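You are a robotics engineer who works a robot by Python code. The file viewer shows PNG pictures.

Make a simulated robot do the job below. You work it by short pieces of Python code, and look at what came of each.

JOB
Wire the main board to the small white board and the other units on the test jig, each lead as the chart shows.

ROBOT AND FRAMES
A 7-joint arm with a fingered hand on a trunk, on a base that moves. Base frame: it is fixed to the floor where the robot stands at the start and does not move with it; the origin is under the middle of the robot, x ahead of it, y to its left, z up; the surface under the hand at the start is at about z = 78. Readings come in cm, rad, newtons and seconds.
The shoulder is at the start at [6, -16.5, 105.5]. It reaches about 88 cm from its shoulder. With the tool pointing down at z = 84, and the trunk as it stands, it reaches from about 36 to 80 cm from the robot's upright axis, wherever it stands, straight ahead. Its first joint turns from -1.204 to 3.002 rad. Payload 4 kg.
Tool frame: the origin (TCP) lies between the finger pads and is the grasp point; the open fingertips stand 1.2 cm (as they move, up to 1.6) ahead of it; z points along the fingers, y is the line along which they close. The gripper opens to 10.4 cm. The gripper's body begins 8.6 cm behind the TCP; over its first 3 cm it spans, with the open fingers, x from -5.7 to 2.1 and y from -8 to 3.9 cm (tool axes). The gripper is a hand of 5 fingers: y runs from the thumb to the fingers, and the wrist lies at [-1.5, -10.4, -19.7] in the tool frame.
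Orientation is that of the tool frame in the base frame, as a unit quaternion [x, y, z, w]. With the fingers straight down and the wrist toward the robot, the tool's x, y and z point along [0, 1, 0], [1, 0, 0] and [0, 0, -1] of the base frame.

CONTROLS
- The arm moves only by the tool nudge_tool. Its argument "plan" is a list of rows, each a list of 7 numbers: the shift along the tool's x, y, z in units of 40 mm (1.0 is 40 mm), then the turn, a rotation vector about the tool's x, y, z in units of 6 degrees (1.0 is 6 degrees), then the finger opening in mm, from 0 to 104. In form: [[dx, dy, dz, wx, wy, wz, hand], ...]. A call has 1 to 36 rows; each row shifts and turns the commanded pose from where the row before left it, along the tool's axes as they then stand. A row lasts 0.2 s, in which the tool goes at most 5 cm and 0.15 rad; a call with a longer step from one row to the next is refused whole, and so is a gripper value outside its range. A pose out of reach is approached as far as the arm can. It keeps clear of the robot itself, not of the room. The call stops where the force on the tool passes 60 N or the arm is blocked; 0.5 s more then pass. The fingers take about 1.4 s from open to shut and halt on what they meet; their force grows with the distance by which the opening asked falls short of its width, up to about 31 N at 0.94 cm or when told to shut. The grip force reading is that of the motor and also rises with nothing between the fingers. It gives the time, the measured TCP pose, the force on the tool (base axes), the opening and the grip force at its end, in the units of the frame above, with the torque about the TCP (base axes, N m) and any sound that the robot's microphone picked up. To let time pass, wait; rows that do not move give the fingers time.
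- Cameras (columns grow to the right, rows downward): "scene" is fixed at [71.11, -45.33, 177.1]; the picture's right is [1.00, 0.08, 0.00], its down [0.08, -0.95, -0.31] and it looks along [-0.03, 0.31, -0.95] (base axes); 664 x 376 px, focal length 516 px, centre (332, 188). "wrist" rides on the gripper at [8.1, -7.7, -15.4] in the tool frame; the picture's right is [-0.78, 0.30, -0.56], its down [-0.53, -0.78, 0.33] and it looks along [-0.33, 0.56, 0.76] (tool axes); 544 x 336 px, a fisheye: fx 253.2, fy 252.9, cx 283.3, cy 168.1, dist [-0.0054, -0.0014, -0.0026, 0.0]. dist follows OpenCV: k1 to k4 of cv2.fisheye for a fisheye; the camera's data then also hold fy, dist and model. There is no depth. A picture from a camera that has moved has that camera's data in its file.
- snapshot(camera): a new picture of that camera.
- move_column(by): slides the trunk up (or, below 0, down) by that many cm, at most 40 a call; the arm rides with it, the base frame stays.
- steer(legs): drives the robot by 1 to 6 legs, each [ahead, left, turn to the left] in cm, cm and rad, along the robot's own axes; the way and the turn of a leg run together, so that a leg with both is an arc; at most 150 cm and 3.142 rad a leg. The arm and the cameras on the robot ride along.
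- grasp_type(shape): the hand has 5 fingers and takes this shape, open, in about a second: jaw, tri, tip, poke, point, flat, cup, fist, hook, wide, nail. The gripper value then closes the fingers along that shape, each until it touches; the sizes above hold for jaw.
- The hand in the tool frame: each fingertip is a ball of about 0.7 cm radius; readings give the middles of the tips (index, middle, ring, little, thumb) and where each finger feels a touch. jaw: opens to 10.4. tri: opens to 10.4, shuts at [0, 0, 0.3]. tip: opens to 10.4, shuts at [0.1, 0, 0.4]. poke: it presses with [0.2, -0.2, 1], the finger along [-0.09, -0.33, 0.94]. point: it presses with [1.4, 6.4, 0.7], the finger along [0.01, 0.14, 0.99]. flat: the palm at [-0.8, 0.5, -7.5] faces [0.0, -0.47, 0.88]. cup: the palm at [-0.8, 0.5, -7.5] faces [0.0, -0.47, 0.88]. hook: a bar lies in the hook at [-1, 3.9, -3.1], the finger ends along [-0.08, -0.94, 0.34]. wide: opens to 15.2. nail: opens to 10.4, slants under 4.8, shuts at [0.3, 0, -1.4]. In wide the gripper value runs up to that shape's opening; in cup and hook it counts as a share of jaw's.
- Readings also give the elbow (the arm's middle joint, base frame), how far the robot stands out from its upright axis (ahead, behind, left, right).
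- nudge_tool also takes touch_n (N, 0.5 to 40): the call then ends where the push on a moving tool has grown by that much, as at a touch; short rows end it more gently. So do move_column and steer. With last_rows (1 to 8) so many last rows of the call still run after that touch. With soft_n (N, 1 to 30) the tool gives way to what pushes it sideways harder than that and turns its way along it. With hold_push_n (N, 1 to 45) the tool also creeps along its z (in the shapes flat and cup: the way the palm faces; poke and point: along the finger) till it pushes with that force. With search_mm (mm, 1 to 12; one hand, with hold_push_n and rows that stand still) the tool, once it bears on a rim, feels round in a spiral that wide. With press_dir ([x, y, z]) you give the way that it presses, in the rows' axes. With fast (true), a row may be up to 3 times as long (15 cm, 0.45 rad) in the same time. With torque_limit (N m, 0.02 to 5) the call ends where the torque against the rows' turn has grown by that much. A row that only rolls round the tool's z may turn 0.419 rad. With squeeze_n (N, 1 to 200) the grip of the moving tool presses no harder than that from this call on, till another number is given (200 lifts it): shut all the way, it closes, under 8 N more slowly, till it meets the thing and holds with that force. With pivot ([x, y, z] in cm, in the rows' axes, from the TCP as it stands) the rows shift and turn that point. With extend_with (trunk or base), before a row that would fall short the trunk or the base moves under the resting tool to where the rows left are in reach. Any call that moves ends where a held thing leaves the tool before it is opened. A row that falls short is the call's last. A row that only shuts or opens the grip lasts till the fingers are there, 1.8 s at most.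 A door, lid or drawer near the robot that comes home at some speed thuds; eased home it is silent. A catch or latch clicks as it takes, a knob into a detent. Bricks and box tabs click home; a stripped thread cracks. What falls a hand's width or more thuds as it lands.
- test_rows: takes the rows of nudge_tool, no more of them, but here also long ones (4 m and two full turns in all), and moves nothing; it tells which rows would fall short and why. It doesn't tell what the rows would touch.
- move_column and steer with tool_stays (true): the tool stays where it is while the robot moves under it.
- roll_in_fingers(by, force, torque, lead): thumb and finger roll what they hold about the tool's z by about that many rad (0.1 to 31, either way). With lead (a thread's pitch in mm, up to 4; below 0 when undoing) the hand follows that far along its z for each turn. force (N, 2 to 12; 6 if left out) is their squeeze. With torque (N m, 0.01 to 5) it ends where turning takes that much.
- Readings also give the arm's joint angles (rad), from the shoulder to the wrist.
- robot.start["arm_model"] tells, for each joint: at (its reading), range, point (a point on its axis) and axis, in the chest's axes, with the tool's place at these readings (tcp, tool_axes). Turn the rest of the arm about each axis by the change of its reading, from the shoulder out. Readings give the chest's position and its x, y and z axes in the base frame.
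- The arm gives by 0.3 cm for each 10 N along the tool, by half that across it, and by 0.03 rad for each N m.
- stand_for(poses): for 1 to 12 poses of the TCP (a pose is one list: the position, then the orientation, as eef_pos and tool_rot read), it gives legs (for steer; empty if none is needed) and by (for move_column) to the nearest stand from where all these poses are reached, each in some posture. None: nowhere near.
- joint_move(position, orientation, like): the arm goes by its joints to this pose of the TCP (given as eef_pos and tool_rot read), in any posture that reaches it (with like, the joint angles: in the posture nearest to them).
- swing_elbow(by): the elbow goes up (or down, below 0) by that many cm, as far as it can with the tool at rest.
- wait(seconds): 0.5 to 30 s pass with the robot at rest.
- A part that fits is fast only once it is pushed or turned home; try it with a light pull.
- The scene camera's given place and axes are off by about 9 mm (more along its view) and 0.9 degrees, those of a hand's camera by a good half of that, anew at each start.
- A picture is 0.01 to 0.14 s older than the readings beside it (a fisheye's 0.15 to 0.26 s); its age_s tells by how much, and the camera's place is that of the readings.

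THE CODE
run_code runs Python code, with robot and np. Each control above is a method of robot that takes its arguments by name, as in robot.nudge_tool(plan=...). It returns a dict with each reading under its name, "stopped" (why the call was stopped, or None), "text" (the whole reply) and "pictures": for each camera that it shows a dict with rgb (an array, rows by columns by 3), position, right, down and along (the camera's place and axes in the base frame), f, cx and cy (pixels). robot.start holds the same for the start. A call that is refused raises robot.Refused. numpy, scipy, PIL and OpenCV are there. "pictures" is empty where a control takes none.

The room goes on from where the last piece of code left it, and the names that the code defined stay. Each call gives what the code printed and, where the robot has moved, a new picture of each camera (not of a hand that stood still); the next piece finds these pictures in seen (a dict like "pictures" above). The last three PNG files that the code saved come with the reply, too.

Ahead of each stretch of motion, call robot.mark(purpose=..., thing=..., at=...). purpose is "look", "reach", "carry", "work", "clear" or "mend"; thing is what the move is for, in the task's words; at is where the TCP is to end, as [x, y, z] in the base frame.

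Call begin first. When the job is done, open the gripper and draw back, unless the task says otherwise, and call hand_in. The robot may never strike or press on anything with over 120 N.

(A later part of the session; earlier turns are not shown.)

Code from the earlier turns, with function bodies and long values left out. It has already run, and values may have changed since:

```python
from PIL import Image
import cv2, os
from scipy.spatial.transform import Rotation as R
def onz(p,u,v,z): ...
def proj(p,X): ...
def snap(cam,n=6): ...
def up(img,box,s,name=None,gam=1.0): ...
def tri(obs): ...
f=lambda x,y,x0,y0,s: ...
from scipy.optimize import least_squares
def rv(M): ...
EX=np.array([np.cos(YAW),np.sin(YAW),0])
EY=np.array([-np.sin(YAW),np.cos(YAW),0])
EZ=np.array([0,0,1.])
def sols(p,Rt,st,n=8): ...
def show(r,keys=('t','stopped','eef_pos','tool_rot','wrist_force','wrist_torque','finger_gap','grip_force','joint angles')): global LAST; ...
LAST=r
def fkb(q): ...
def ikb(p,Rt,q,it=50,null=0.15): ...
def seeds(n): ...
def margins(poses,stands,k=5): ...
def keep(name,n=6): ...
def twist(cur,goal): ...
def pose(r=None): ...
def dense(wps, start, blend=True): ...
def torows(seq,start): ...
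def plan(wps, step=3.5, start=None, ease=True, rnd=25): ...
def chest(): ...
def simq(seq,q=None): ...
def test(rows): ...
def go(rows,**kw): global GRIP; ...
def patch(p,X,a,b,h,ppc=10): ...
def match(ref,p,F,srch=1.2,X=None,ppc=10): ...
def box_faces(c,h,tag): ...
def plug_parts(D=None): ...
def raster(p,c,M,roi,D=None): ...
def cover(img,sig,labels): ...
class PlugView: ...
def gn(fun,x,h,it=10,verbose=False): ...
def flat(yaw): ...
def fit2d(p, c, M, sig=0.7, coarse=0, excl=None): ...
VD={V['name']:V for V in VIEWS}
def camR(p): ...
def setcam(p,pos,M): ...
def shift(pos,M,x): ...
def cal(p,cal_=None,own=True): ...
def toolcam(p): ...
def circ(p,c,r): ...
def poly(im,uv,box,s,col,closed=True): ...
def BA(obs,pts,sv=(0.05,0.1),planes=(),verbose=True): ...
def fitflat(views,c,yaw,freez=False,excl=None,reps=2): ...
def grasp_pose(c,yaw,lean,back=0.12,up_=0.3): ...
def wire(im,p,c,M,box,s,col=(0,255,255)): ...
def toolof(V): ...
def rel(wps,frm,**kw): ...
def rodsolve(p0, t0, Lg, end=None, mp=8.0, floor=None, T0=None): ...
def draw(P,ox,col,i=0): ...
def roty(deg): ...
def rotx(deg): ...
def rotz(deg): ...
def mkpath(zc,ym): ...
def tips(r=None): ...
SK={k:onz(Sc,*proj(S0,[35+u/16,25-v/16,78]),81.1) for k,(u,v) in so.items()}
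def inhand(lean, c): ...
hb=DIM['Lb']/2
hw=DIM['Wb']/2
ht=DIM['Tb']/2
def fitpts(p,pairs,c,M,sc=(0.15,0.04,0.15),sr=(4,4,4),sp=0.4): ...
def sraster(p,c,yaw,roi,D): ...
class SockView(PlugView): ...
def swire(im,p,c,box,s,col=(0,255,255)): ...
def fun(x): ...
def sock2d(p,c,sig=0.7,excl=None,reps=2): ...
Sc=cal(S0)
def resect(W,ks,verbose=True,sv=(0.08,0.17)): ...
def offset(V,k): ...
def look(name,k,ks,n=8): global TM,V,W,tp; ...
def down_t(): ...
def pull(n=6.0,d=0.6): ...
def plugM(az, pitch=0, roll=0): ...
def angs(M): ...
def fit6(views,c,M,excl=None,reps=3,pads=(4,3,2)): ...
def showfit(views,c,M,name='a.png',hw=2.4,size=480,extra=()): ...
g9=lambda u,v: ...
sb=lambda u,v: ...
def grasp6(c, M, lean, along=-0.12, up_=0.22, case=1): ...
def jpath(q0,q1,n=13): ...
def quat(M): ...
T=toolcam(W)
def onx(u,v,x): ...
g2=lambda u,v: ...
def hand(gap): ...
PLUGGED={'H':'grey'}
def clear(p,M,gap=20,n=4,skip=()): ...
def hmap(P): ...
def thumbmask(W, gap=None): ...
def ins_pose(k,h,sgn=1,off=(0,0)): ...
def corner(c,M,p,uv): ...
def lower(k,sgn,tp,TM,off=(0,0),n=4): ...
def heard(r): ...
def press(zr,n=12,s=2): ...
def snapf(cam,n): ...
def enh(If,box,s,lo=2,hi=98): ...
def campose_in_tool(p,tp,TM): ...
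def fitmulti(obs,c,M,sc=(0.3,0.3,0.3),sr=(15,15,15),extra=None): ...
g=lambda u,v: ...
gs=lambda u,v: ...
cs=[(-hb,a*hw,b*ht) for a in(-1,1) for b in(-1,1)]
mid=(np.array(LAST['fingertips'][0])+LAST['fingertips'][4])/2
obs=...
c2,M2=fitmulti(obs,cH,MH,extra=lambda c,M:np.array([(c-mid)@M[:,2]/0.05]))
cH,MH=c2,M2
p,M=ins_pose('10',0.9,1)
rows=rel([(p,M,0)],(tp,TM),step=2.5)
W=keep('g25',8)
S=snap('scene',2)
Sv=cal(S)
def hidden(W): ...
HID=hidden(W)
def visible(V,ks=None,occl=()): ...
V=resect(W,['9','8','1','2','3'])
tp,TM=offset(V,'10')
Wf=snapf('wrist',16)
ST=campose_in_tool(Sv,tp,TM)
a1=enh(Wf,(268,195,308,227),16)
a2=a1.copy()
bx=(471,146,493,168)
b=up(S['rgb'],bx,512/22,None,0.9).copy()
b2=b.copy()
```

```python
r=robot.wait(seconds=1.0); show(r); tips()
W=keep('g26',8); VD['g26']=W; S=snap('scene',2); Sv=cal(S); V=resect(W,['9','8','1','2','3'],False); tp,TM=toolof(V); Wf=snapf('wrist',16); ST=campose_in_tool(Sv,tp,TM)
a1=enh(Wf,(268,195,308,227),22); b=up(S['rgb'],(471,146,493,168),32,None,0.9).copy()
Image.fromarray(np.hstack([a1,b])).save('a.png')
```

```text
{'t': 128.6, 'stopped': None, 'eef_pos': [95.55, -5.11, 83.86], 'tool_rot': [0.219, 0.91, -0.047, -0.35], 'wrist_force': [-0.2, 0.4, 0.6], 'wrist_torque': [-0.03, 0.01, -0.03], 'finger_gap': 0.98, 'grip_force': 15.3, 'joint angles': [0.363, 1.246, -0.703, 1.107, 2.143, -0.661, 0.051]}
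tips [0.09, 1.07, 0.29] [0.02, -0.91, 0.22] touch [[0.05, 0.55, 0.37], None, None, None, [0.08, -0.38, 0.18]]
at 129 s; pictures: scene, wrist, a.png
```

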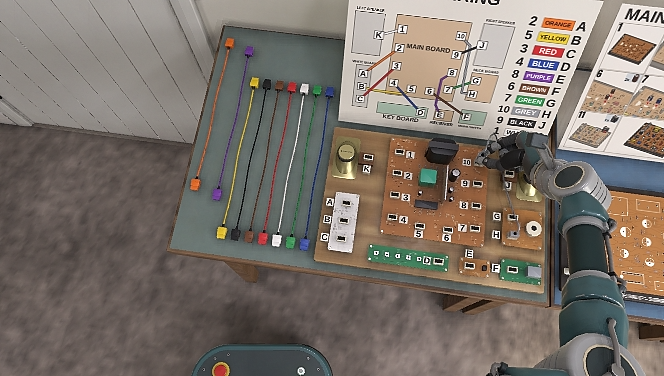

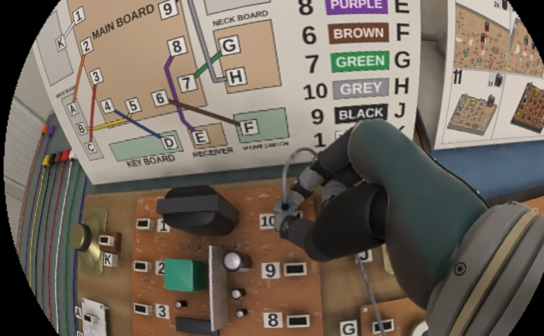

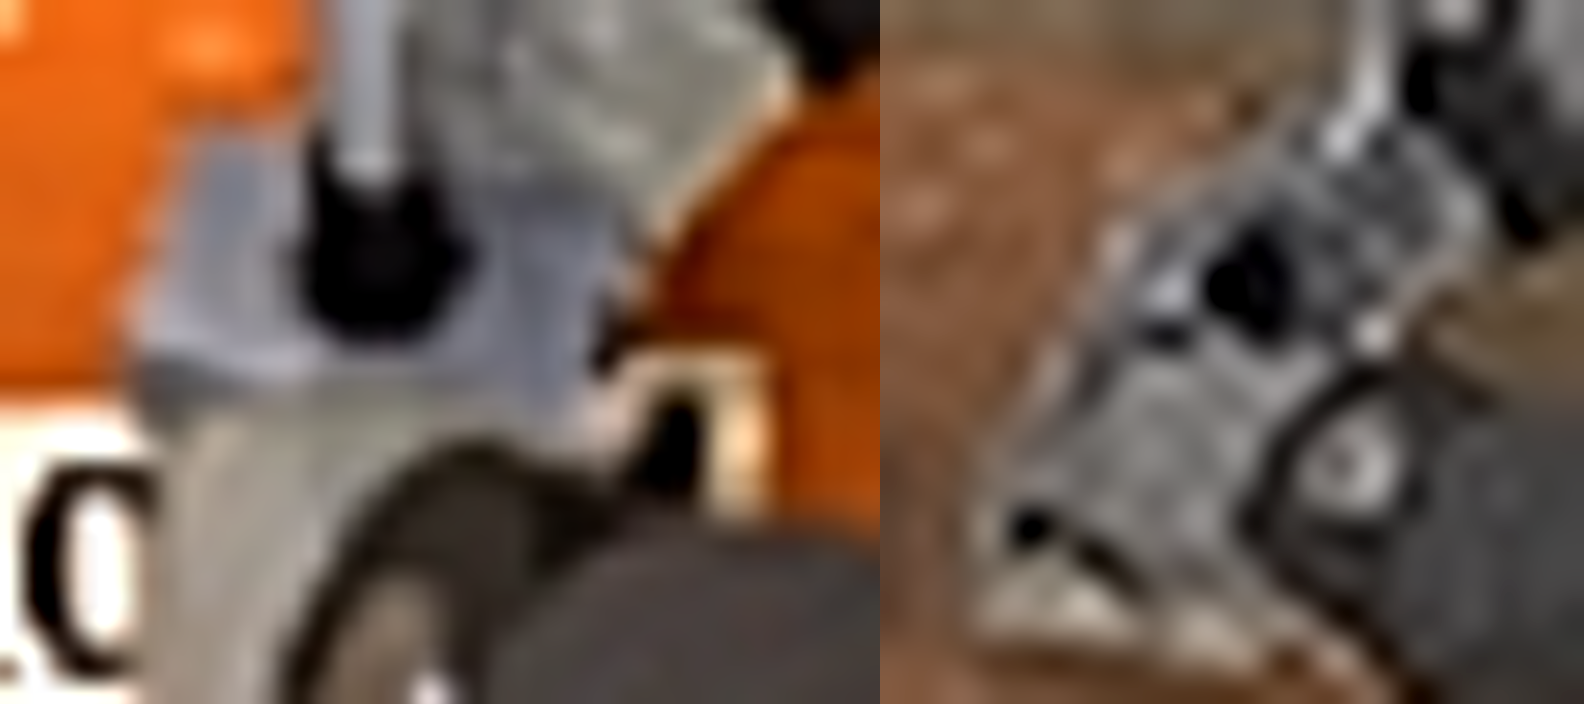

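```python
MH0=np.array([[-0.67,-0.743,0],[0,0,-1],[0.743,-0.67,0]]); MH0=R.from_matrix(MH0).as_matrix(); cH0=np.array([0.07,0.05,0.4])
gs=lambda u,v:np.array(f(u-880,v,471,146,32)); mid=(np.array(LAST['fingertips'][0])+LAST['fingertips'][4])/2
obs=[(T,P,g(*uv),0.35) for P,uv in(((-hb,-hw,-ht),(190,128)),((-hb,-hw,ht),(125,345)),((-hb,hw,ht),(570,428)),((-hb,hw,-ht),(630,207)),((-hb-0.12,0,0),(378,258)))]+[(ST,(-hb-0.15,0,0),gs(1252,288),0.4)]
c2,M2=fitmulti(obs,cH0,MH0,sr=(8,8,8),extra=lambda c,M:np.array([(c-mid)@M[:,2]/0.05])); print(c2,M2)
cH,MH=c2,M2; offset(V,'10')
a2=a1.copy(); wire(a2,T,c2,M2,(268,195,308,227),22); b2=b.copy(); wire(b2,ST,c2,M2,(471,146,493,168),32); swire(b2,Sv,SK['10'],(471,146,493,168),32,(255,0,0))
Image.fromarray(np.hstack([a2,b2])).save('a.png')
```

```text
fit [-0.03  0.07 -0.05 -0.8   5.71  3.19] sd [0.11 0.05 0.05 1.29 3.29 2.77] res [-0.1  0.5 -0.1 -0.7  0.5 -0.5  0.3  0.4 -0.9  0.5  0.4 -0.1]
[0.04 0.1  0.33] [[-0.71 -0.7  -0.08]
 [ 0.1   0.01 -0.99]
 [ 0.7  -0.71  0.06]]
nose tip - socket (ex,ey,z): -0.04 -0.23 1.11  nose lean x 2.9 y -9.4 yaw -16.5  tool-reading [-0.06  0.01 -0.02]
at 129 s; pictures: a.png
```

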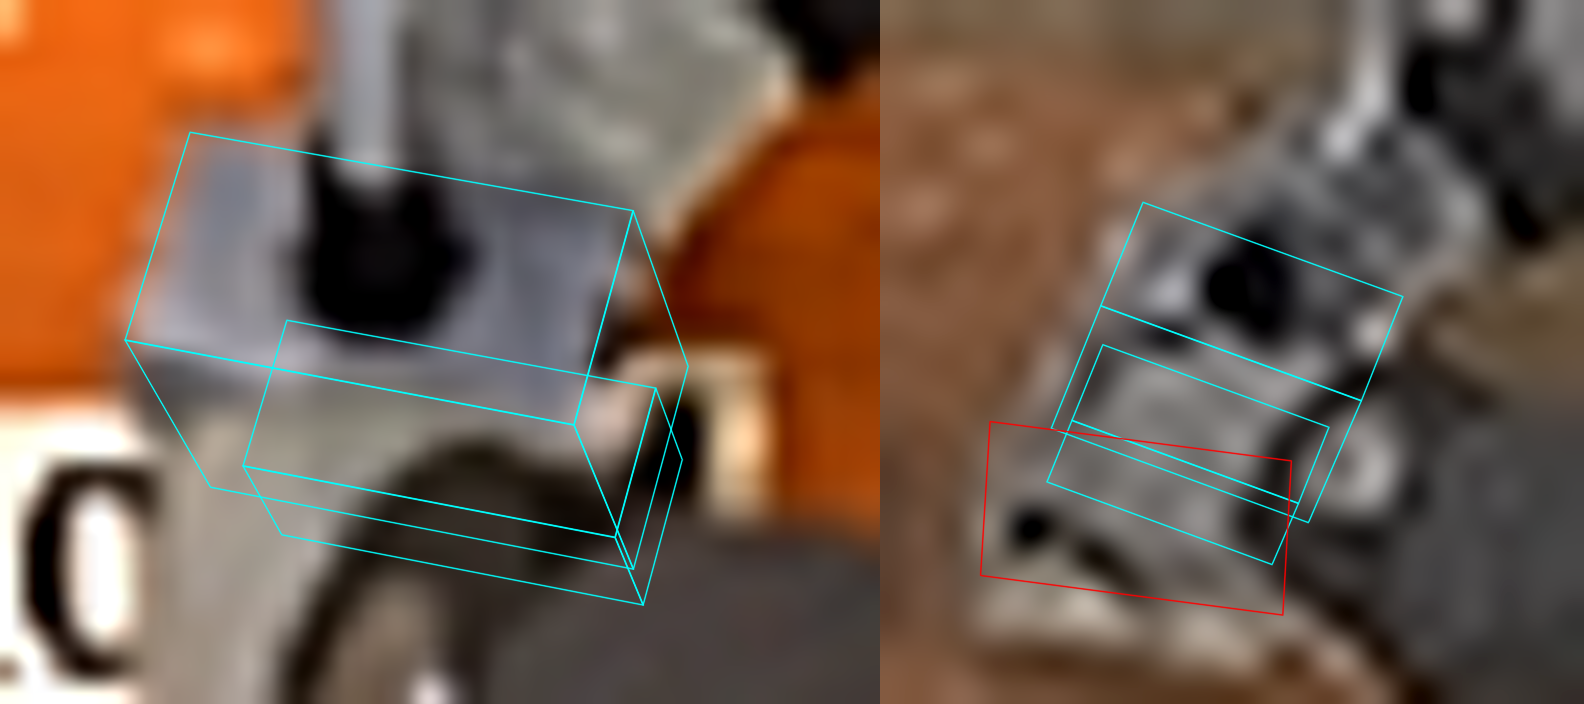

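```python
def pitch_by(c,M,deg,axis):
    bk=c-M[:,0]*hb; M2=R.from_rotvec(np.radians(deg)*np.array(axis,float)).as_matrix()@M; return bk+M2[:,0]*hb,M2
cH,MH=pitch_by(c2,M2,8,[0,1,0]); print(MH[:,0],cH)
p,M=ins_pose('10',0.5,1)
rows=rel([(p,M,0)],(tp,TM),step=2.0)+[[0,0,0,0,0,0,0]]*2; r=go(rows,touch_n=4); tips()
def check(name,k,ks,wb=(268,195,308,227)):
    global W,S,Sv,V,tp,TM,Wf,ST
    W=keep(name,6); VD[name]=W; S=snap('scene',2); Sv=cal(S); V=resect(W,ks,False); tp,TM=offset(V,k); Wf=snapf('wrist',14); ST=campose_in_tool(Sv,tp,TM)
    s=16; a1=enh(Wf,wb,s); a2=a1.copy(); wire(a2,T,cH,MH,wb,s); swire(a2,V,SK[k],wb,s,(255,0,0)); H_=a1.shape[0]
    u,v=proj(Sv,SK[k]+EZ*1.2).astype(int); bx=(u-10,v-10,u+10,v+10); b=up(S['rgb'],bx,H_/40,None,0.9).copy(); b2=b.copy(); wire(b2,ST,cH,MH,bx,H_/40); swire(b2,Sv,SK[k],bx,H_/40,(255,0,0))
    Image.fromarray(np.hstack([a1,a2,np.vstack([b,b2])])).save('a.png')
check('g27','10',['9','8','1','2','3'])
```

```text
[-0.6   0.1   0.79] [0.11 0.1  0.39]
{'t': 130.7, 'stopped': None, 'eef_pos': [95.69, -5.14, 83.26], 'tool_rot': [0.05, 0.946, -0.037, -0.318], 'wrist_force': [0.6, 0.4, -0.1], 'wrist_torque': [-0.03, 0.0, 0.03], 'finger_gap': 1.0, 'grip_force': 15.1, 'joint angles': [0.435, 1.119, -0.597, 0.883, 2.171, -0.918, -0.44]}
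tips [0.09, 1.07, 0.29] [0.12, -0.87, 0.14] touch [[0.11, 0.62, 0.36], None, None, None, [0.08, -0.39, 0.23]]
nose tip - socket (ex,ey,z): -0.08 0.05 0.51  nose lean x 0.2 y 0.0 yaw -0.2  tool-reading [-0.06  0.12  0.01]
at 131 s; pictures: scene, wrist, a.png
```

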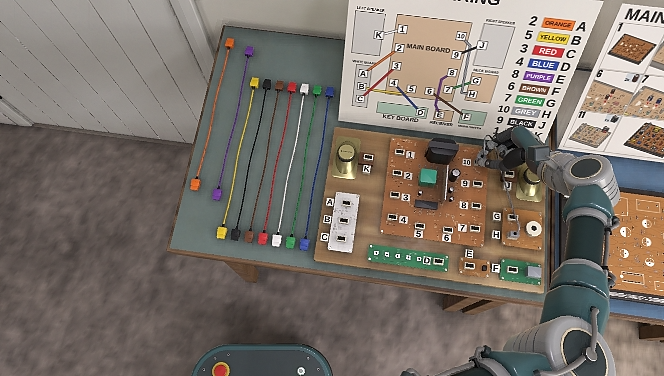

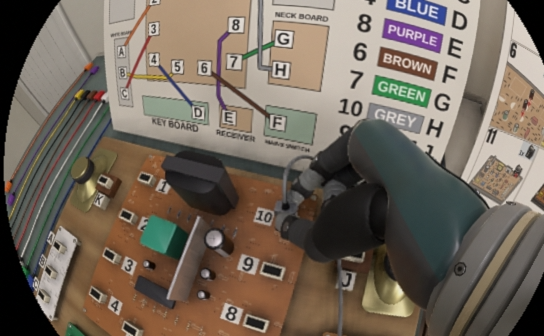

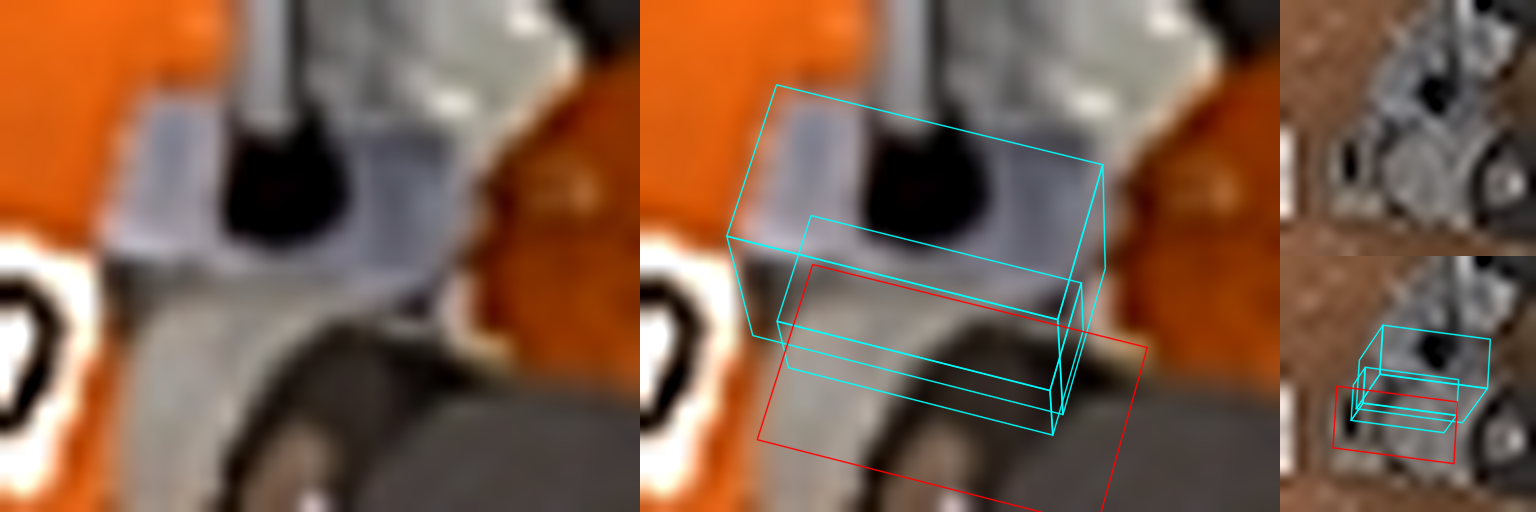

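```python
cH,MH=pitch_by(cH+np.array([-0.04,0,-0.02]),MH,-4,[0,1,0]); MH=MH@R.from_rotvec([np.radians(-3),0,0]).as_matrix()
print(np.round((proj(T,np.array([cH+MH@np.array(P) for P in cs]))-[268,195])*16)); offset(V,'10')
robot.mark(purpose='work',thing='grey plug into socket 10',at=[95.7,-5.1,82])
zr=lower('10',1,tp,TM,n=3); tips()
r=go([[0,0,0,0,0,0,0]]*8,hold_push_n=10,press_dir=down_t()); print('depth %.2f'%(pose()[0][2]-zr),heard(r)); tips()
check('g28','10',['9','8','1','2','3'])
```

```text
[[131.  93.]
 [ 91. 246.]
 [461. 145.]
 [426. 302.]]
nose tip - socket (ex,ey,z): 0.11 0.05 0.51  nose lean x 4.1 y -0.0 yaw 3.2  tool-reading [-0.06  0.12  0.01]
{'t': 133.6, 'stopped': "stopped in row 12: the force on the tool changed by as much as was asked; the commanded pose now lies on the row's line, as far along as the tool got", 'eef_pos': [95.71, -5.08, 82.77], 'tool_rot': [0.073, 0.931, -0.024, -0.356], 'wrist_force': [-0.4, 0.3, 2.1], 'wrist_torque': [-0.01, 0.01, -0.02], 'finger_gap': 1.01, 'grip_force': 14.8, 'joint angles': [0.396, 1.089, -0.546, 0.836, 2.238, -0.925, -0.459]}
depth 0.03 []
tips [0.09, 1.07, 0.29] [0.1, -0.78, 0.11] touch [[0.09, 0.54, 0.28], None, None, None, [0.19, -0.28, 0.18]]
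{'t': 135.5, 'stopped': None, 'eef_pos': [95.95, -5.17, 82.34], 'tool_rot': [0.076, 0.931, -0.022, -0.357], 'wrist_force': [0.4, -0.2, 7.7], 'wrist_torque': [-0.01, -0.03, -0.02], 'finger_gap': 1.05, 'grip_force': 14.4, 'joint angles': [0.407, 1.072, -0.543, 0.806, 2.234, -0.934, -0.475]}
depth -0.40 []
tips [0.62, 1.07, 0.32] [0.18, -0.7, 0.09] touch [[0.64, 0.54, 0.35], None, None, None, [0.35, -0.34, 0.2]]
nose tip - socket (ex,ey,z): 0.24 0.04 -0.40  nose lean x -0.5 y 0.4 yaw -0.3  tool-reading [-0.06  0.1   0.01]
at 136 s; pictures: scene, wrist, a.png
```

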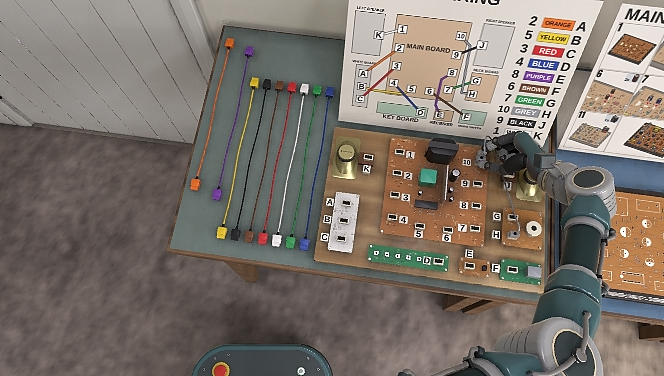

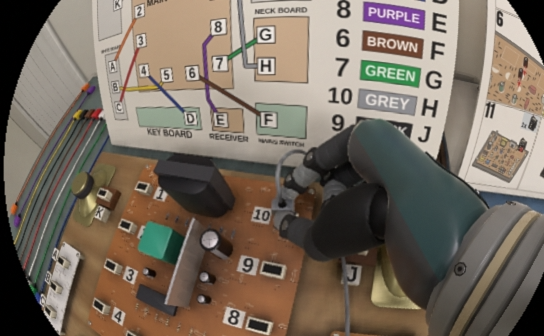

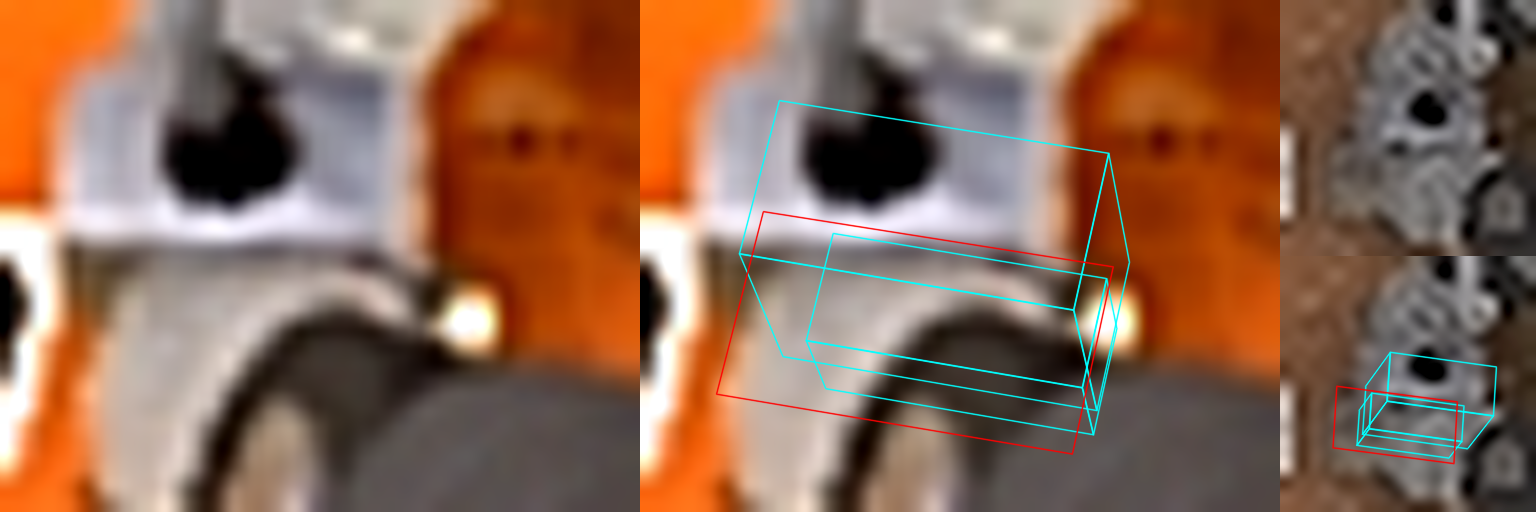

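```python
def dark(If,uv,r=4,q=0.45):
    u,v=int(round(uv[0])),int(round(uv[1])); c=If[v-r:v+r+1,u-r:u+r+1].astype(float).max(2); lo,hi=c.min(),np.percentile(c,70)
    w=np.clip((lo+q*(hi-lo)*1.3-c),0,None); yy,xx=np.mgrid[v-r:v+r+1,u-r:u+r+1]; return np.array([(w*xx).sum(),(w*yy).sum()])/w.sum()
g16=lambda u,v:np.array(f(u,v,268,195,16))
bw=g16(230,152); bs=dark(S['rgb'],proj(Sv,SK['10']+EZ*2.3),3); print(bs)
X_,res=tri([(V,*bw),(Sv,*bs)]); print('boot',X_-SK['10'],res)
print('back centre on z=83.2', onz(V,*g16(224,157),83.2)-SK['10'])
cr=[onz(V,*g16(*uv),83.2)-SK['10'] for uv in((65,75),(55,245),(385,240),(390,68))]; print(np.array(cr)[:,:2]@np.c_[EX[:2],EY[:2]])
```

```text
[481.21 157.25]
boot [0.01 0.15 1.95] [array([ 0. , -0.1]), array([-0.,  0.])]
back centre on z=83.2 [0.02 0.05 2.1 ]
[[-0.82  0.33]
 [-0.66 -0.51]
 [ 0.84 -0.23]
 [ 0.68  0.62]]
at 136 s; pictures: none, as the robot has not moved
```

```python
robot.mark(purpose='mend',thing='grey plug at socket 10',at=[95.7,-5,83.3])
cH,MH=np.array([0.08,0.08,0.33]),MH0@R.from_rotvec([0,0,0]).as_matrix()
p,M=ins_pose('10',0.55,1,(0,0.03))
rows=rel([(tp+[-0.15,0,0.9],TM,0),(p,M,0)],(tp,TM),step=0.8,ease=False,rnd=2)+[[0,0,0,0,0,0,0]]*5; r=go(rows); tips()
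check('g29','10',['9','8','1','2','3'])
```

```text
{'t': 137.9, 'stopped': None, 'eef_pos': [95.36, -5.14, 82.76], 'tool_rot': [0.026, 0.934, 0.007, -0.357], 'wrist_force': [-1.0, 0.0, 0.9], 'wrist_torque': [-0.02, -0.02, -0.01], 'finger_gap': 0.85, 'grip_force': 14.8, 'joint angles': [0.374, 1.058, -0.478, 0.801, 2.278, -0.97, -0.616]}
tips [0.11, 0.99, 0.4] [0.91, -0.88, 0.2] touch [[0.35, 0.58, 0.36], None, None, None, [0.57, -0.35, 0.25]]
nose tip - socket (ex,ey,z): -0.27 -0.06 0.11  nose lean x 0.2 y -0.3 yaw 0.3  tool-reading [0.04 0.03 0.05]
at 138 s; pictures: scene, wrist, a.png
```

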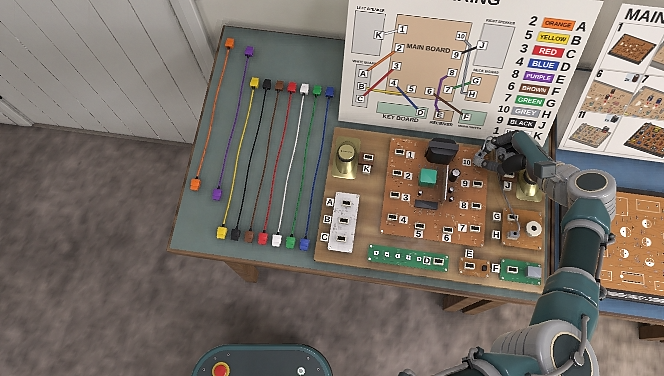

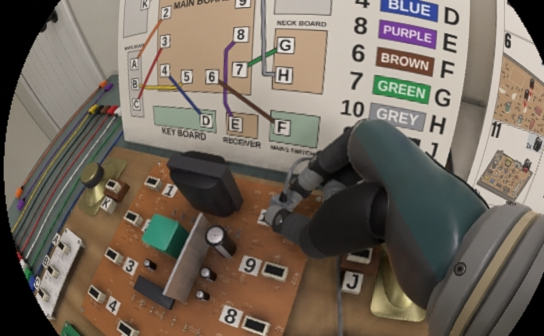

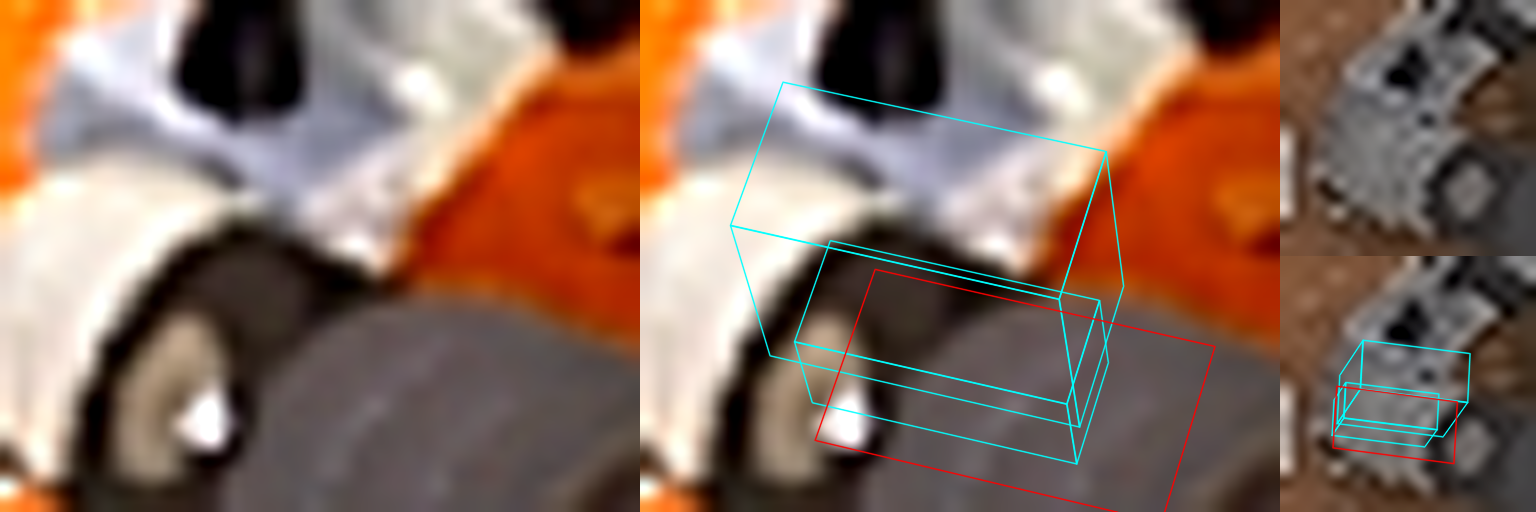

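```python
p0,M0=pose(); r=go(plan([(p0+[0.1,0.05,0.9],M0,0)],step=0.3,ease=False)[0]+[[0,0,0,0,0,0,0]]*6,squeeze_n=9); tips()
check('g30','10',['9','8','1','2','3'],wb=(264,188,308,227))
```

```text
{'t': 140.2, 'stopped': None, 'eef_pos': [95.45, -5.05, 83.68], 'tool_rot': [0.026, 0.934, 0.007, -0.357], 'wrist_force': [-0.6, -0.5, -0.6], 'wrist_torque': [0.0, -0.01, -0.01], 'finger_gap': 0.85, 'grip_force': 9.4, 'joint angles': [0.368, 1.075, -0.475, 0.827, 2.276, -0.967, -0.593]}
tips [0.11, 0.99, 0.4] [0.1, -0.91, 0.26] touch [[0.1, 0.64, 0.24], None, None, None, [0.07, -0.44, 0.33]]
nose tip - socket (ex,ey,z): -0.21 0.01 0.98  nose lean x 0.2 y -0.3 yaw 0.3  tool-reading [ 0.01  0.01 -0.01]
at 140 s; pictures: scene, wrist, a.png
```

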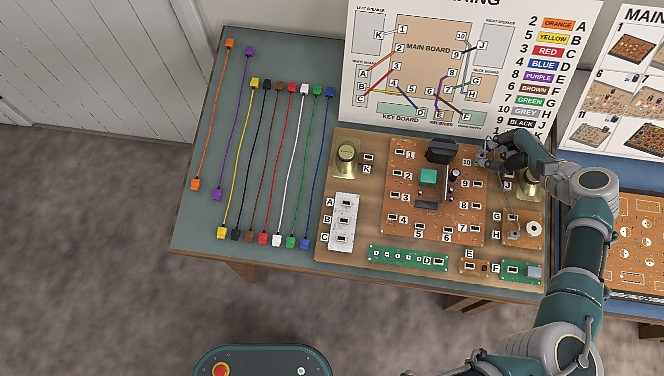

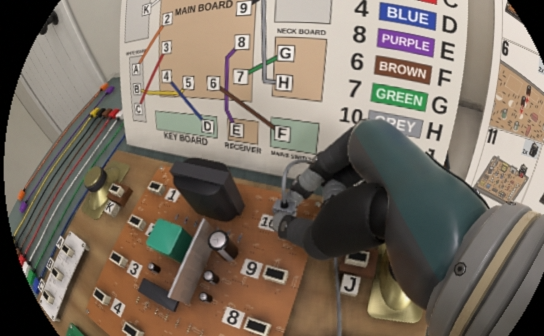

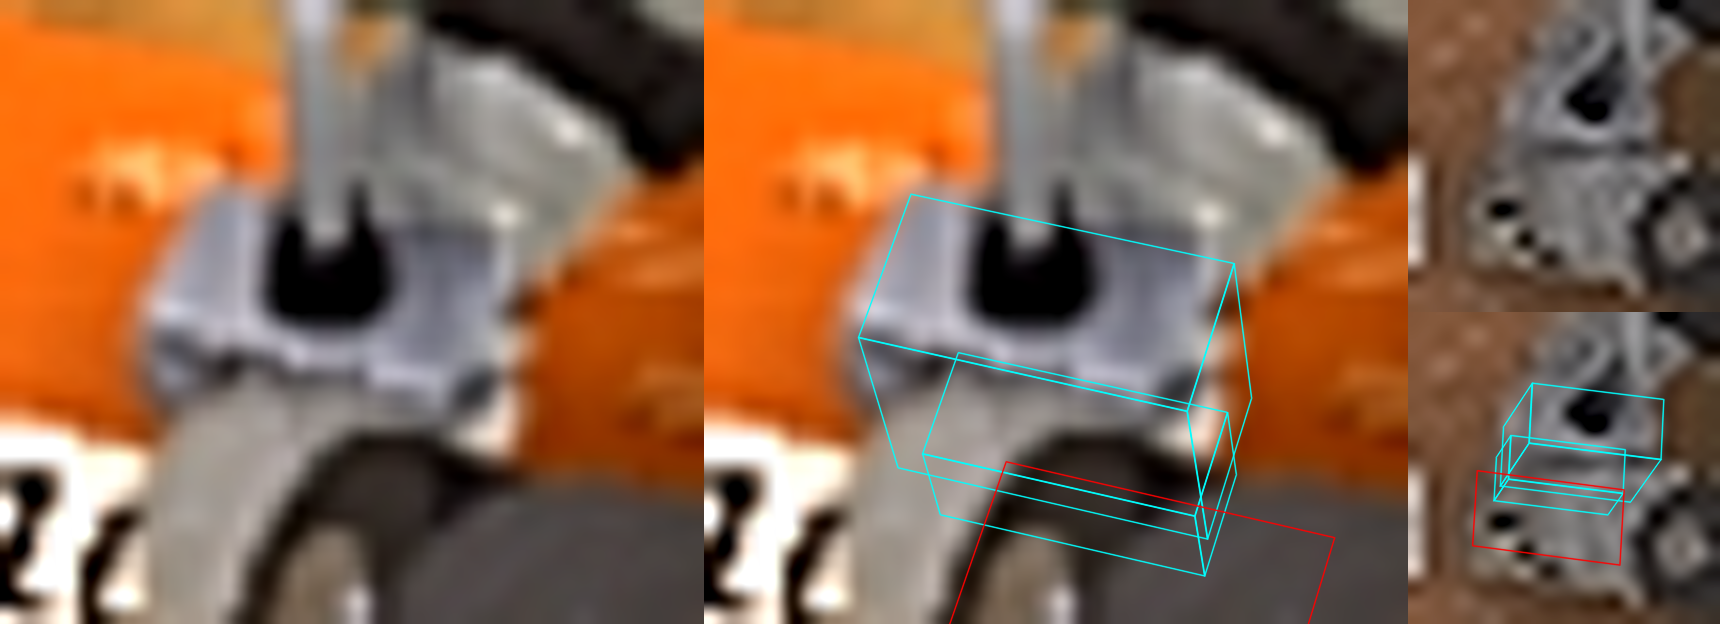

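```python
g=lambda u,v:np.array(f(u,v,264,188,16)); mid=(np.array(LAST['fingertips'][0])+LAST['fingertips'][4])/2
bs=dark(S['rgb'],proj(Sv,tp+TM@(cH-MH[:,0]*1.1)),3)
obs=[(T,P,g(*uv),0.4) for P,uv in(((-hb,-hw,-ht),(208,178)),((-hb,-hw,ht),(147,314)),((-hb,hw,ht),(466,388)),((-hb,hw,-ht),(520,243)),((-hb-0.2,0,0),(328,268)))]+[(ST,(-hb-0.2,0,0),bs,0.4)]
cH,MH=fitmulti(obs,cH,MH0,sr=(4,1.5,3),extra=lambda c,M:np.array([(c-mid)@M[:,2]/0.04])); print(cH,MH[:,0]); offset(V,'10')
robot.mark(purpose='work',thing='grey plug into socket 10',at=[95.7,-5.0,82])
def lower(k,sgn,tp,TM,off=(0,0),n=2,to=-0.5):
    p,M=ins_pose(k,0.3,sgn,off); p2,_=ins_pose(k,to,sgn,off)
    rows=rel([(p,M,0)],(tp,TM),step=0.5,ease=False)+[[0,0,0,0,0,0,0]]+plan([(p2,M,0)],start=(p,M,0),step=0.1,ease=False)[0]
    z0=pose()[0][2]-tp[2]; r=go(rows,touch_n=n); zr=ins_pose(k,0,sgn)[0][2]+z0
    print('depth %.2f'%(pose()[0][2]-zr),heard(r)); return zr
zr=lower('10',1,tp,TM,(0,0.03),n=2); tips()
check('g31','10',['9','8','1','2','3'],wb=(264,188,308,227))
```

```text
fit [-0.15  0.01  0.    1.86 -0.74  3.01] sd [0.08 0.04 0.03 1.21 1.34 2.  ] res [-0.8 -0.2 -0.4  0.6  0.5  0.8  0.4  0.6 -0.2 -1.1  0.8 -0.6]
[0.18 0.08 0.21] [-0.71 -0.01  0.71]
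nose tip - socket (ex,ey,z): -0.13 -0.01 1.13  nose lean x 3.2 y -1.1 yaw -1.5  tool-reading [ 0.01  0.01 -0.01]
{'t': 142.9, 'stopped': "stopped in row 10: the force on the tool changed by as much as was asked; the commanded pose now lies on the row's line, as far along as the tool got", 'eef_pos': [95.85, -5.06, 82.67], 'tool_rot': [0.009, 0.924, 0.01, -0.382], 'wrist_force': [-0.4, 1.2, -0.2], 'wrist_torque': [-0.01, 0.02, -0.03], 'finger_gap': 0.85, 'grip_force': 8.8, 'joint angles': [0.454, 0.995, -0.464, 0.641, 2.279, -1.098, -0.703]}
depth 0.13 []
tips [0.11, 0.99, 0.4] [0.1, -0.91, 0.26] touch [[0.11, 0.56, 0.38], None, None, None, [0.1, -0.44, 0.18]]
nose tip - socket (ex,ey,z): 0.09 0.05 0.12  nose lean x 0.1 y -0.1 yaw 0.1  tool-reading [-0.08  0.04 -0.02]
at 143 s; pictures: scene, wrist, a.png
```

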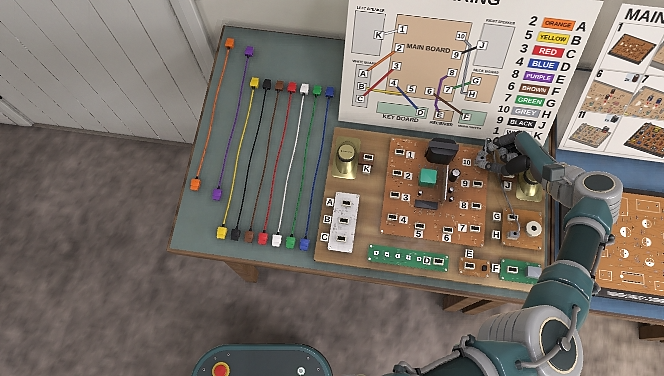

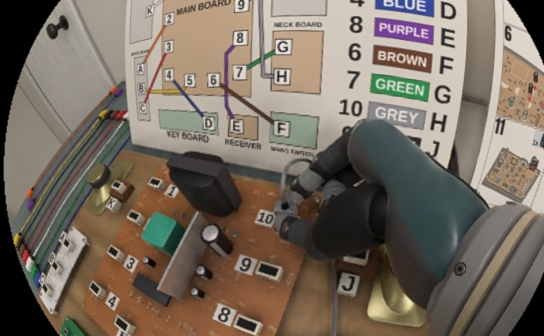

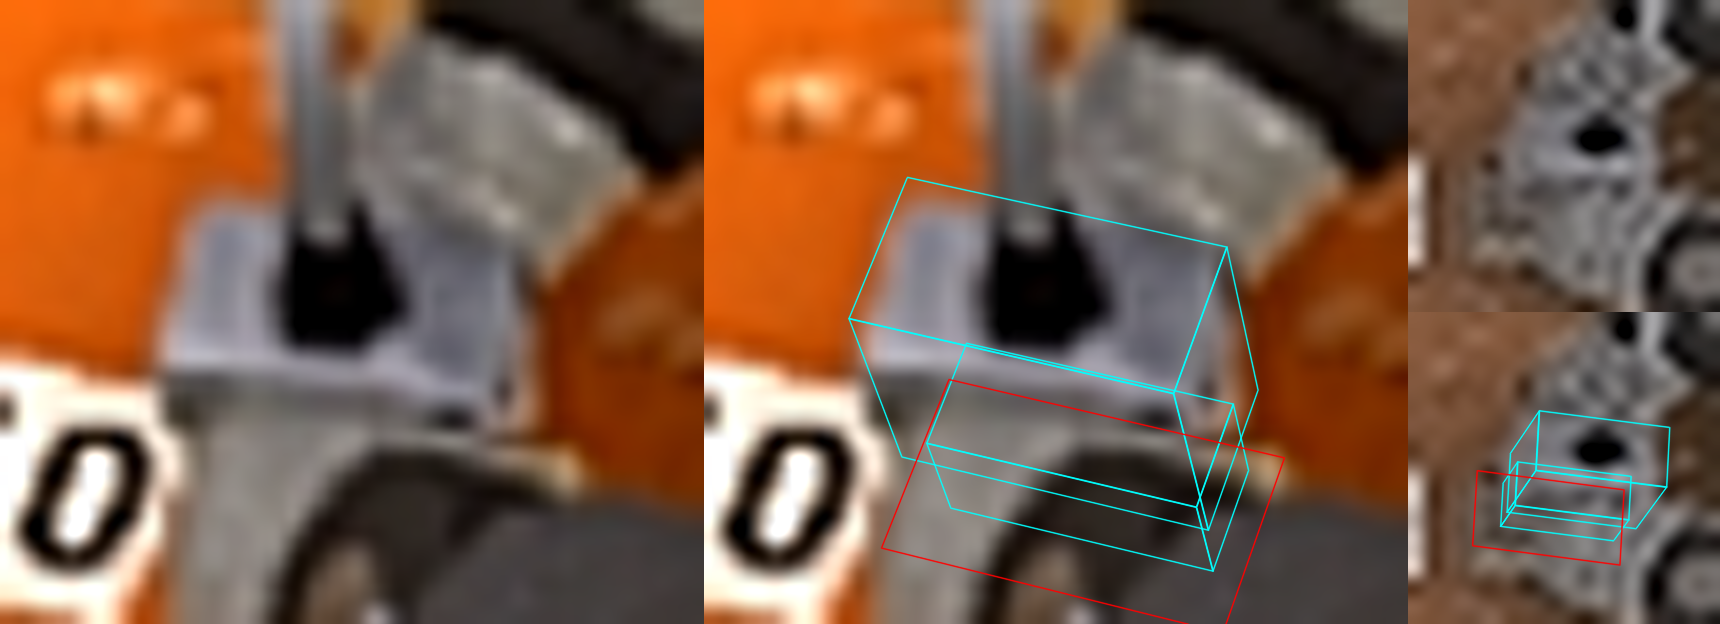

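```python
p0,M0=pose(); pa=p0+EY*0.15-EX*0.05
rows=plan([(pa,M0,0)],step=0.1,ease=False)[0]+plan([(pa-EZ*0.8,M0,0)],start=(pa,M0,0),step=0.1,ease=False)[0]
r=go(rows,touch_n=3.5); print('depth %.2f'%(pose()[0][2]-zr),heard(r)); tips()
check('g32','10',['9','8','1','2','3'],wb=(264,188,308,227))
```

```text
{'t': 144.4, 'stopped': "stopped in row 5: the force on the tool changed by as much as was asked; the commanded pose now lies on the row's line, as far along as the tool got", 'eef_pos': [95.71, -4.89, 82.59], 'tool_rot': [0.009, 0.924, 0.01, -0.382], 'wrist_force': [0.1, -0.9, 2.3], 'wrist_torque': [-0.02, 0.0, 0.01], 'finger_gap': 0.79, 'grip_force': 8.6, 'joint angles': [0.473, 0.986, -0.468, 0.618, 2.269, -1.107, -0.707]}
depth 0.05 []
tips [0.11, 0.99, 0.4] [0.15, -1.01, 0.24] touch [[0.13, 0.56, 0.29], None, None, None, [0.02, -0.49, 0.26]]
nose tip - socket (ex,ey,z): 0.07 0.19 0.07  nose lean x 0.1 y -0.1 yaw 0.2  tool-reading [0.04 0.02 0.02]
at 144 s; pictures: scene, wrist, a.png
```

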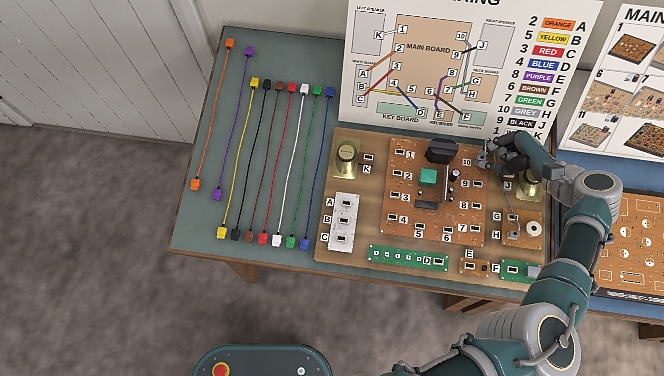

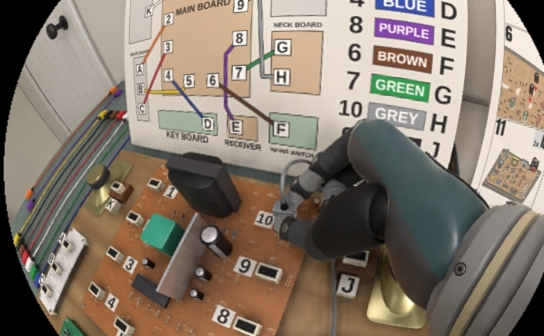

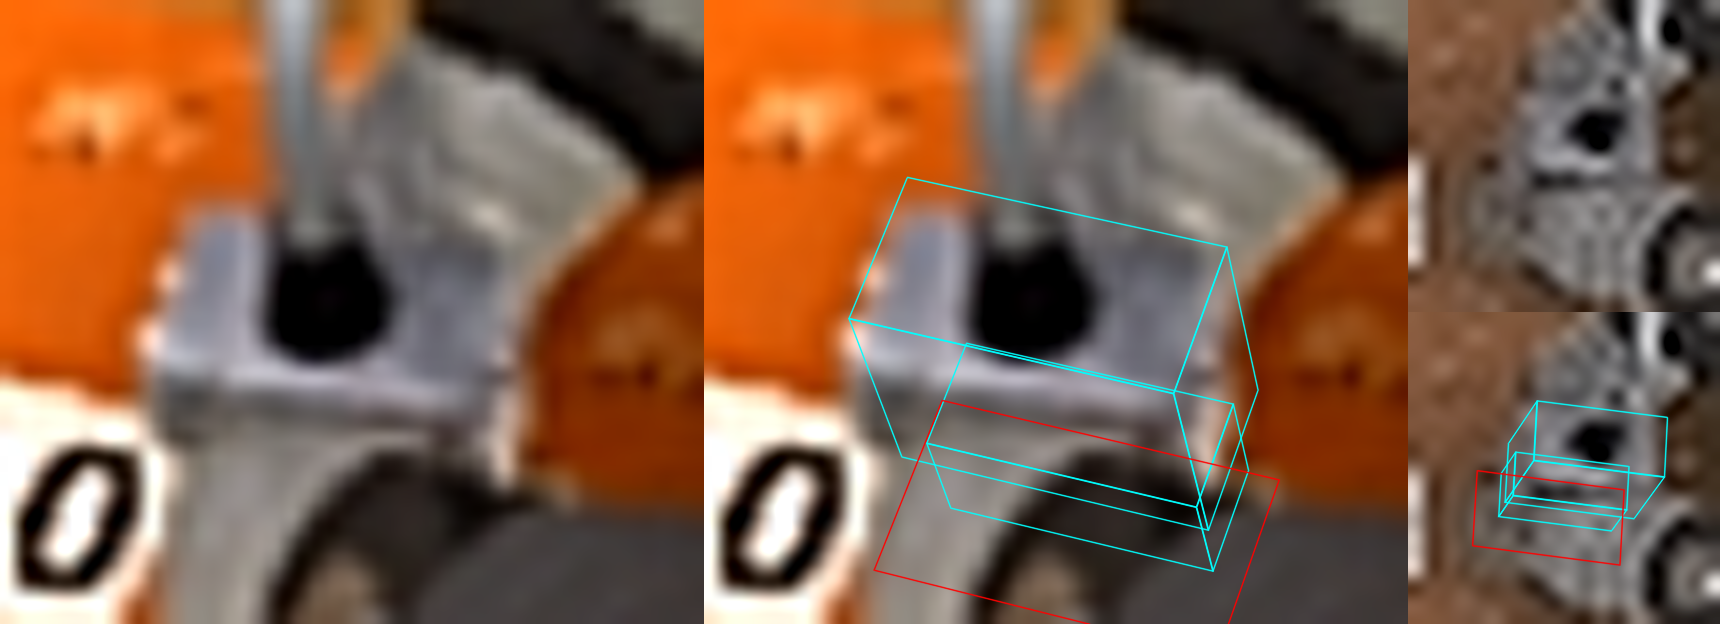

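```python
def boot(V,Wimg,Simg,X0):
    X=np.array(X0,float)
    for i in range(3):
        bw=dark(Wimg,proj(V,X),5 if i else 6); bs=dark(Simg,proj(Sc,X),2 if i else 3); X,res=tri([(V,*bw),(Sc,*bs)])
    return X,np.round(np.ravel(res),1)
X_,res=boot(V,Wf,S['rgb'],tp+TM@(cH-MH[:,0]*0.9)); print('now',X_-SK['10'],res,'in tool',TM.T@(X_-tp))
import glob,json
fs=sorted(glob.glob('pics/*_scene.png')); print(len(fs),fs[-3:])
V14=resect(VD['g14'],['G','7','8','9','10'],False)
X_,res=boot(V14,VD['g14']['rgb'],S['rgb'],SK['H']+[0,0,1.6]); print('H',X_-SK['H'],res)
a=up(VD['g14']['rgb'],(250,200,295,245),12,None,0.8).copy(); Mseat=np.stack([-EZ,EX,np.cross(-EZ,EX)],1); wire(a,V14,SK['H']+EZ*hb,Mseat,(250,200,295,245),12); swire(a,V14,SK['H'],(250,200,295,245),12,(255,0,0))
V21=resect(VD['g21'],['7','8','9','10','6'],False); u,v=proj(V21,SK['H']+EZ).astype(int); bx=(u-15,v-15,u+15,v+15); b=up(VD['g21']['rgb'],bx,18,None,0.8).copy(); b0=b.copy(); wire(b,V21,SK['H']+EZ*hb,Mseat,bx,18); swire(b,V21,SK['H'],bx,18,(255,0,0))
Image.fromarray(np.hstack([a,b0,b])).save('a.png')
```

```text
now [0.06 0.16 2.08] [ 0.1 -0.3 -0.   0.1] in tool [ 0.62  0.05 -0.2 ]
95 ['pics/579_scene.png', 'pics/580_scene.png', 'pics/595_scene.png']
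H [0.26 0.26 0.62] [-0.1 -0.1 -0.   0.1]
at 144 s; pictures: a.png
```

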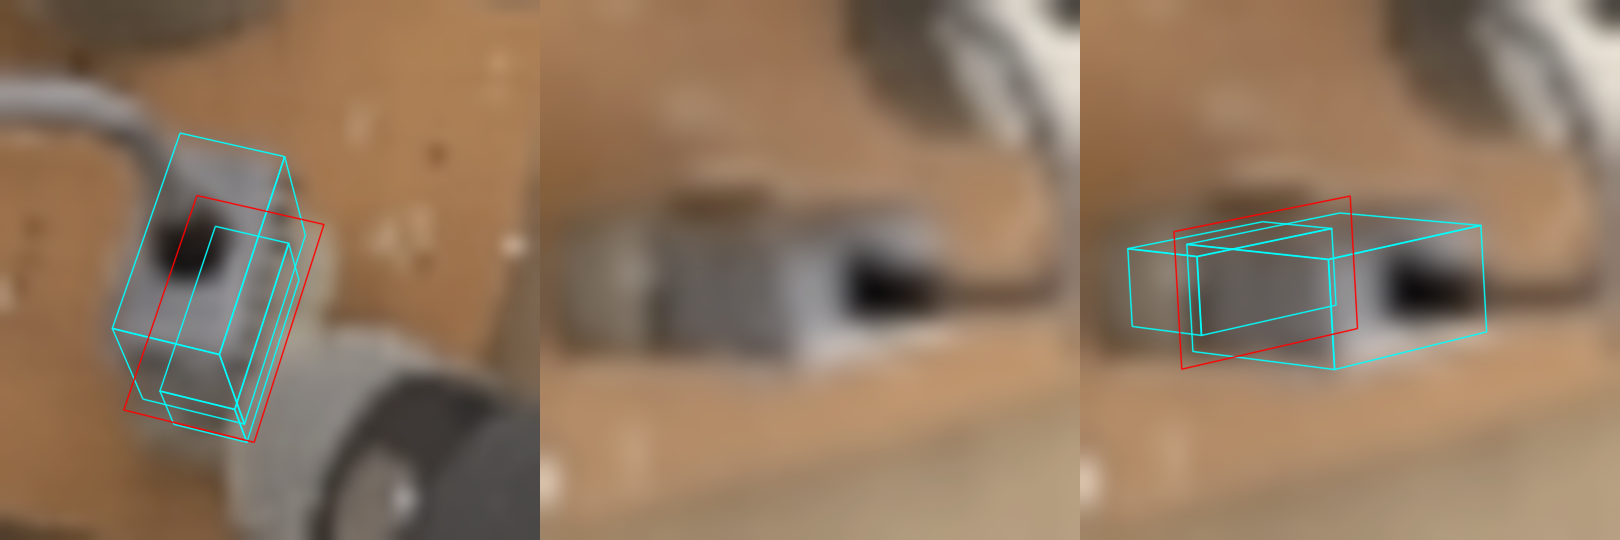

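```python
p0,M0=pose(); cp_=p0+M0@cH; M1=rotz(-7)@M0; pa=cp_-M1@cH-EY*0.08-EZ*0.05
rows=plan([(pa,M1,0)],step=0.9,ease=False)[0]+[[0,0,0,0,0,0,0]]+plan([(pa-EZ*0.6,M1,0)],start=(pa,M1,0),step=0.1,ease=False)[0]
r=go(rows,touch_n=5); print('depth %.2f'%(pose()[0][2]-zr),heard(r)); tips()
check('g33','10',['9','8','1','2','3'],wb=(264,188,308,227)); X_,res=boot(V,Wf,S['rgb'],tp+TM@(cH-MH[:,0]*0.9)); print('boot',X_-SK['10'],res)
```

```text
{'t': 147.3, 'stopped': "stopped in row 12: the force on the tool changed by as much as was asked; the commanded pose now lies on the row's line, as far along as the tool got", 'eef_pos': [95.94, -4.94, 82.45], 'tool_rot': [0.068, 0.921, 0.034, -0.383], 'wrist_force': [0.6, -0.3, 2.4], 'wrist_torque': [0.03, 0.03, 0.0], 'finger_gap': 0.84, 'grip_force': 9.1, 'joint angles': [0.295, 1.042, -0.4, 0.819, 2.328, -0.908, -0.593]}
depth -0.09 []
tips [0.11, 0.99, 0.4] [0.15, -1.01, 0.24] touch [[0.1, 0.48, 0.29], None, None, None, [0.15, -0.45, 0.25]]
nose tip - socket (ex,ey,z): 0.15 0.13 -0.08  nose lean x -0.3 y -0.2 yaw -7.2  tool-reading [-0.11 -0.02 -0.01]
boot [0.2  0.15 1.86] [ 0.1 -0.2 -0.   0.1]
at 147 s; pictures: scene, wrist, a.png
```

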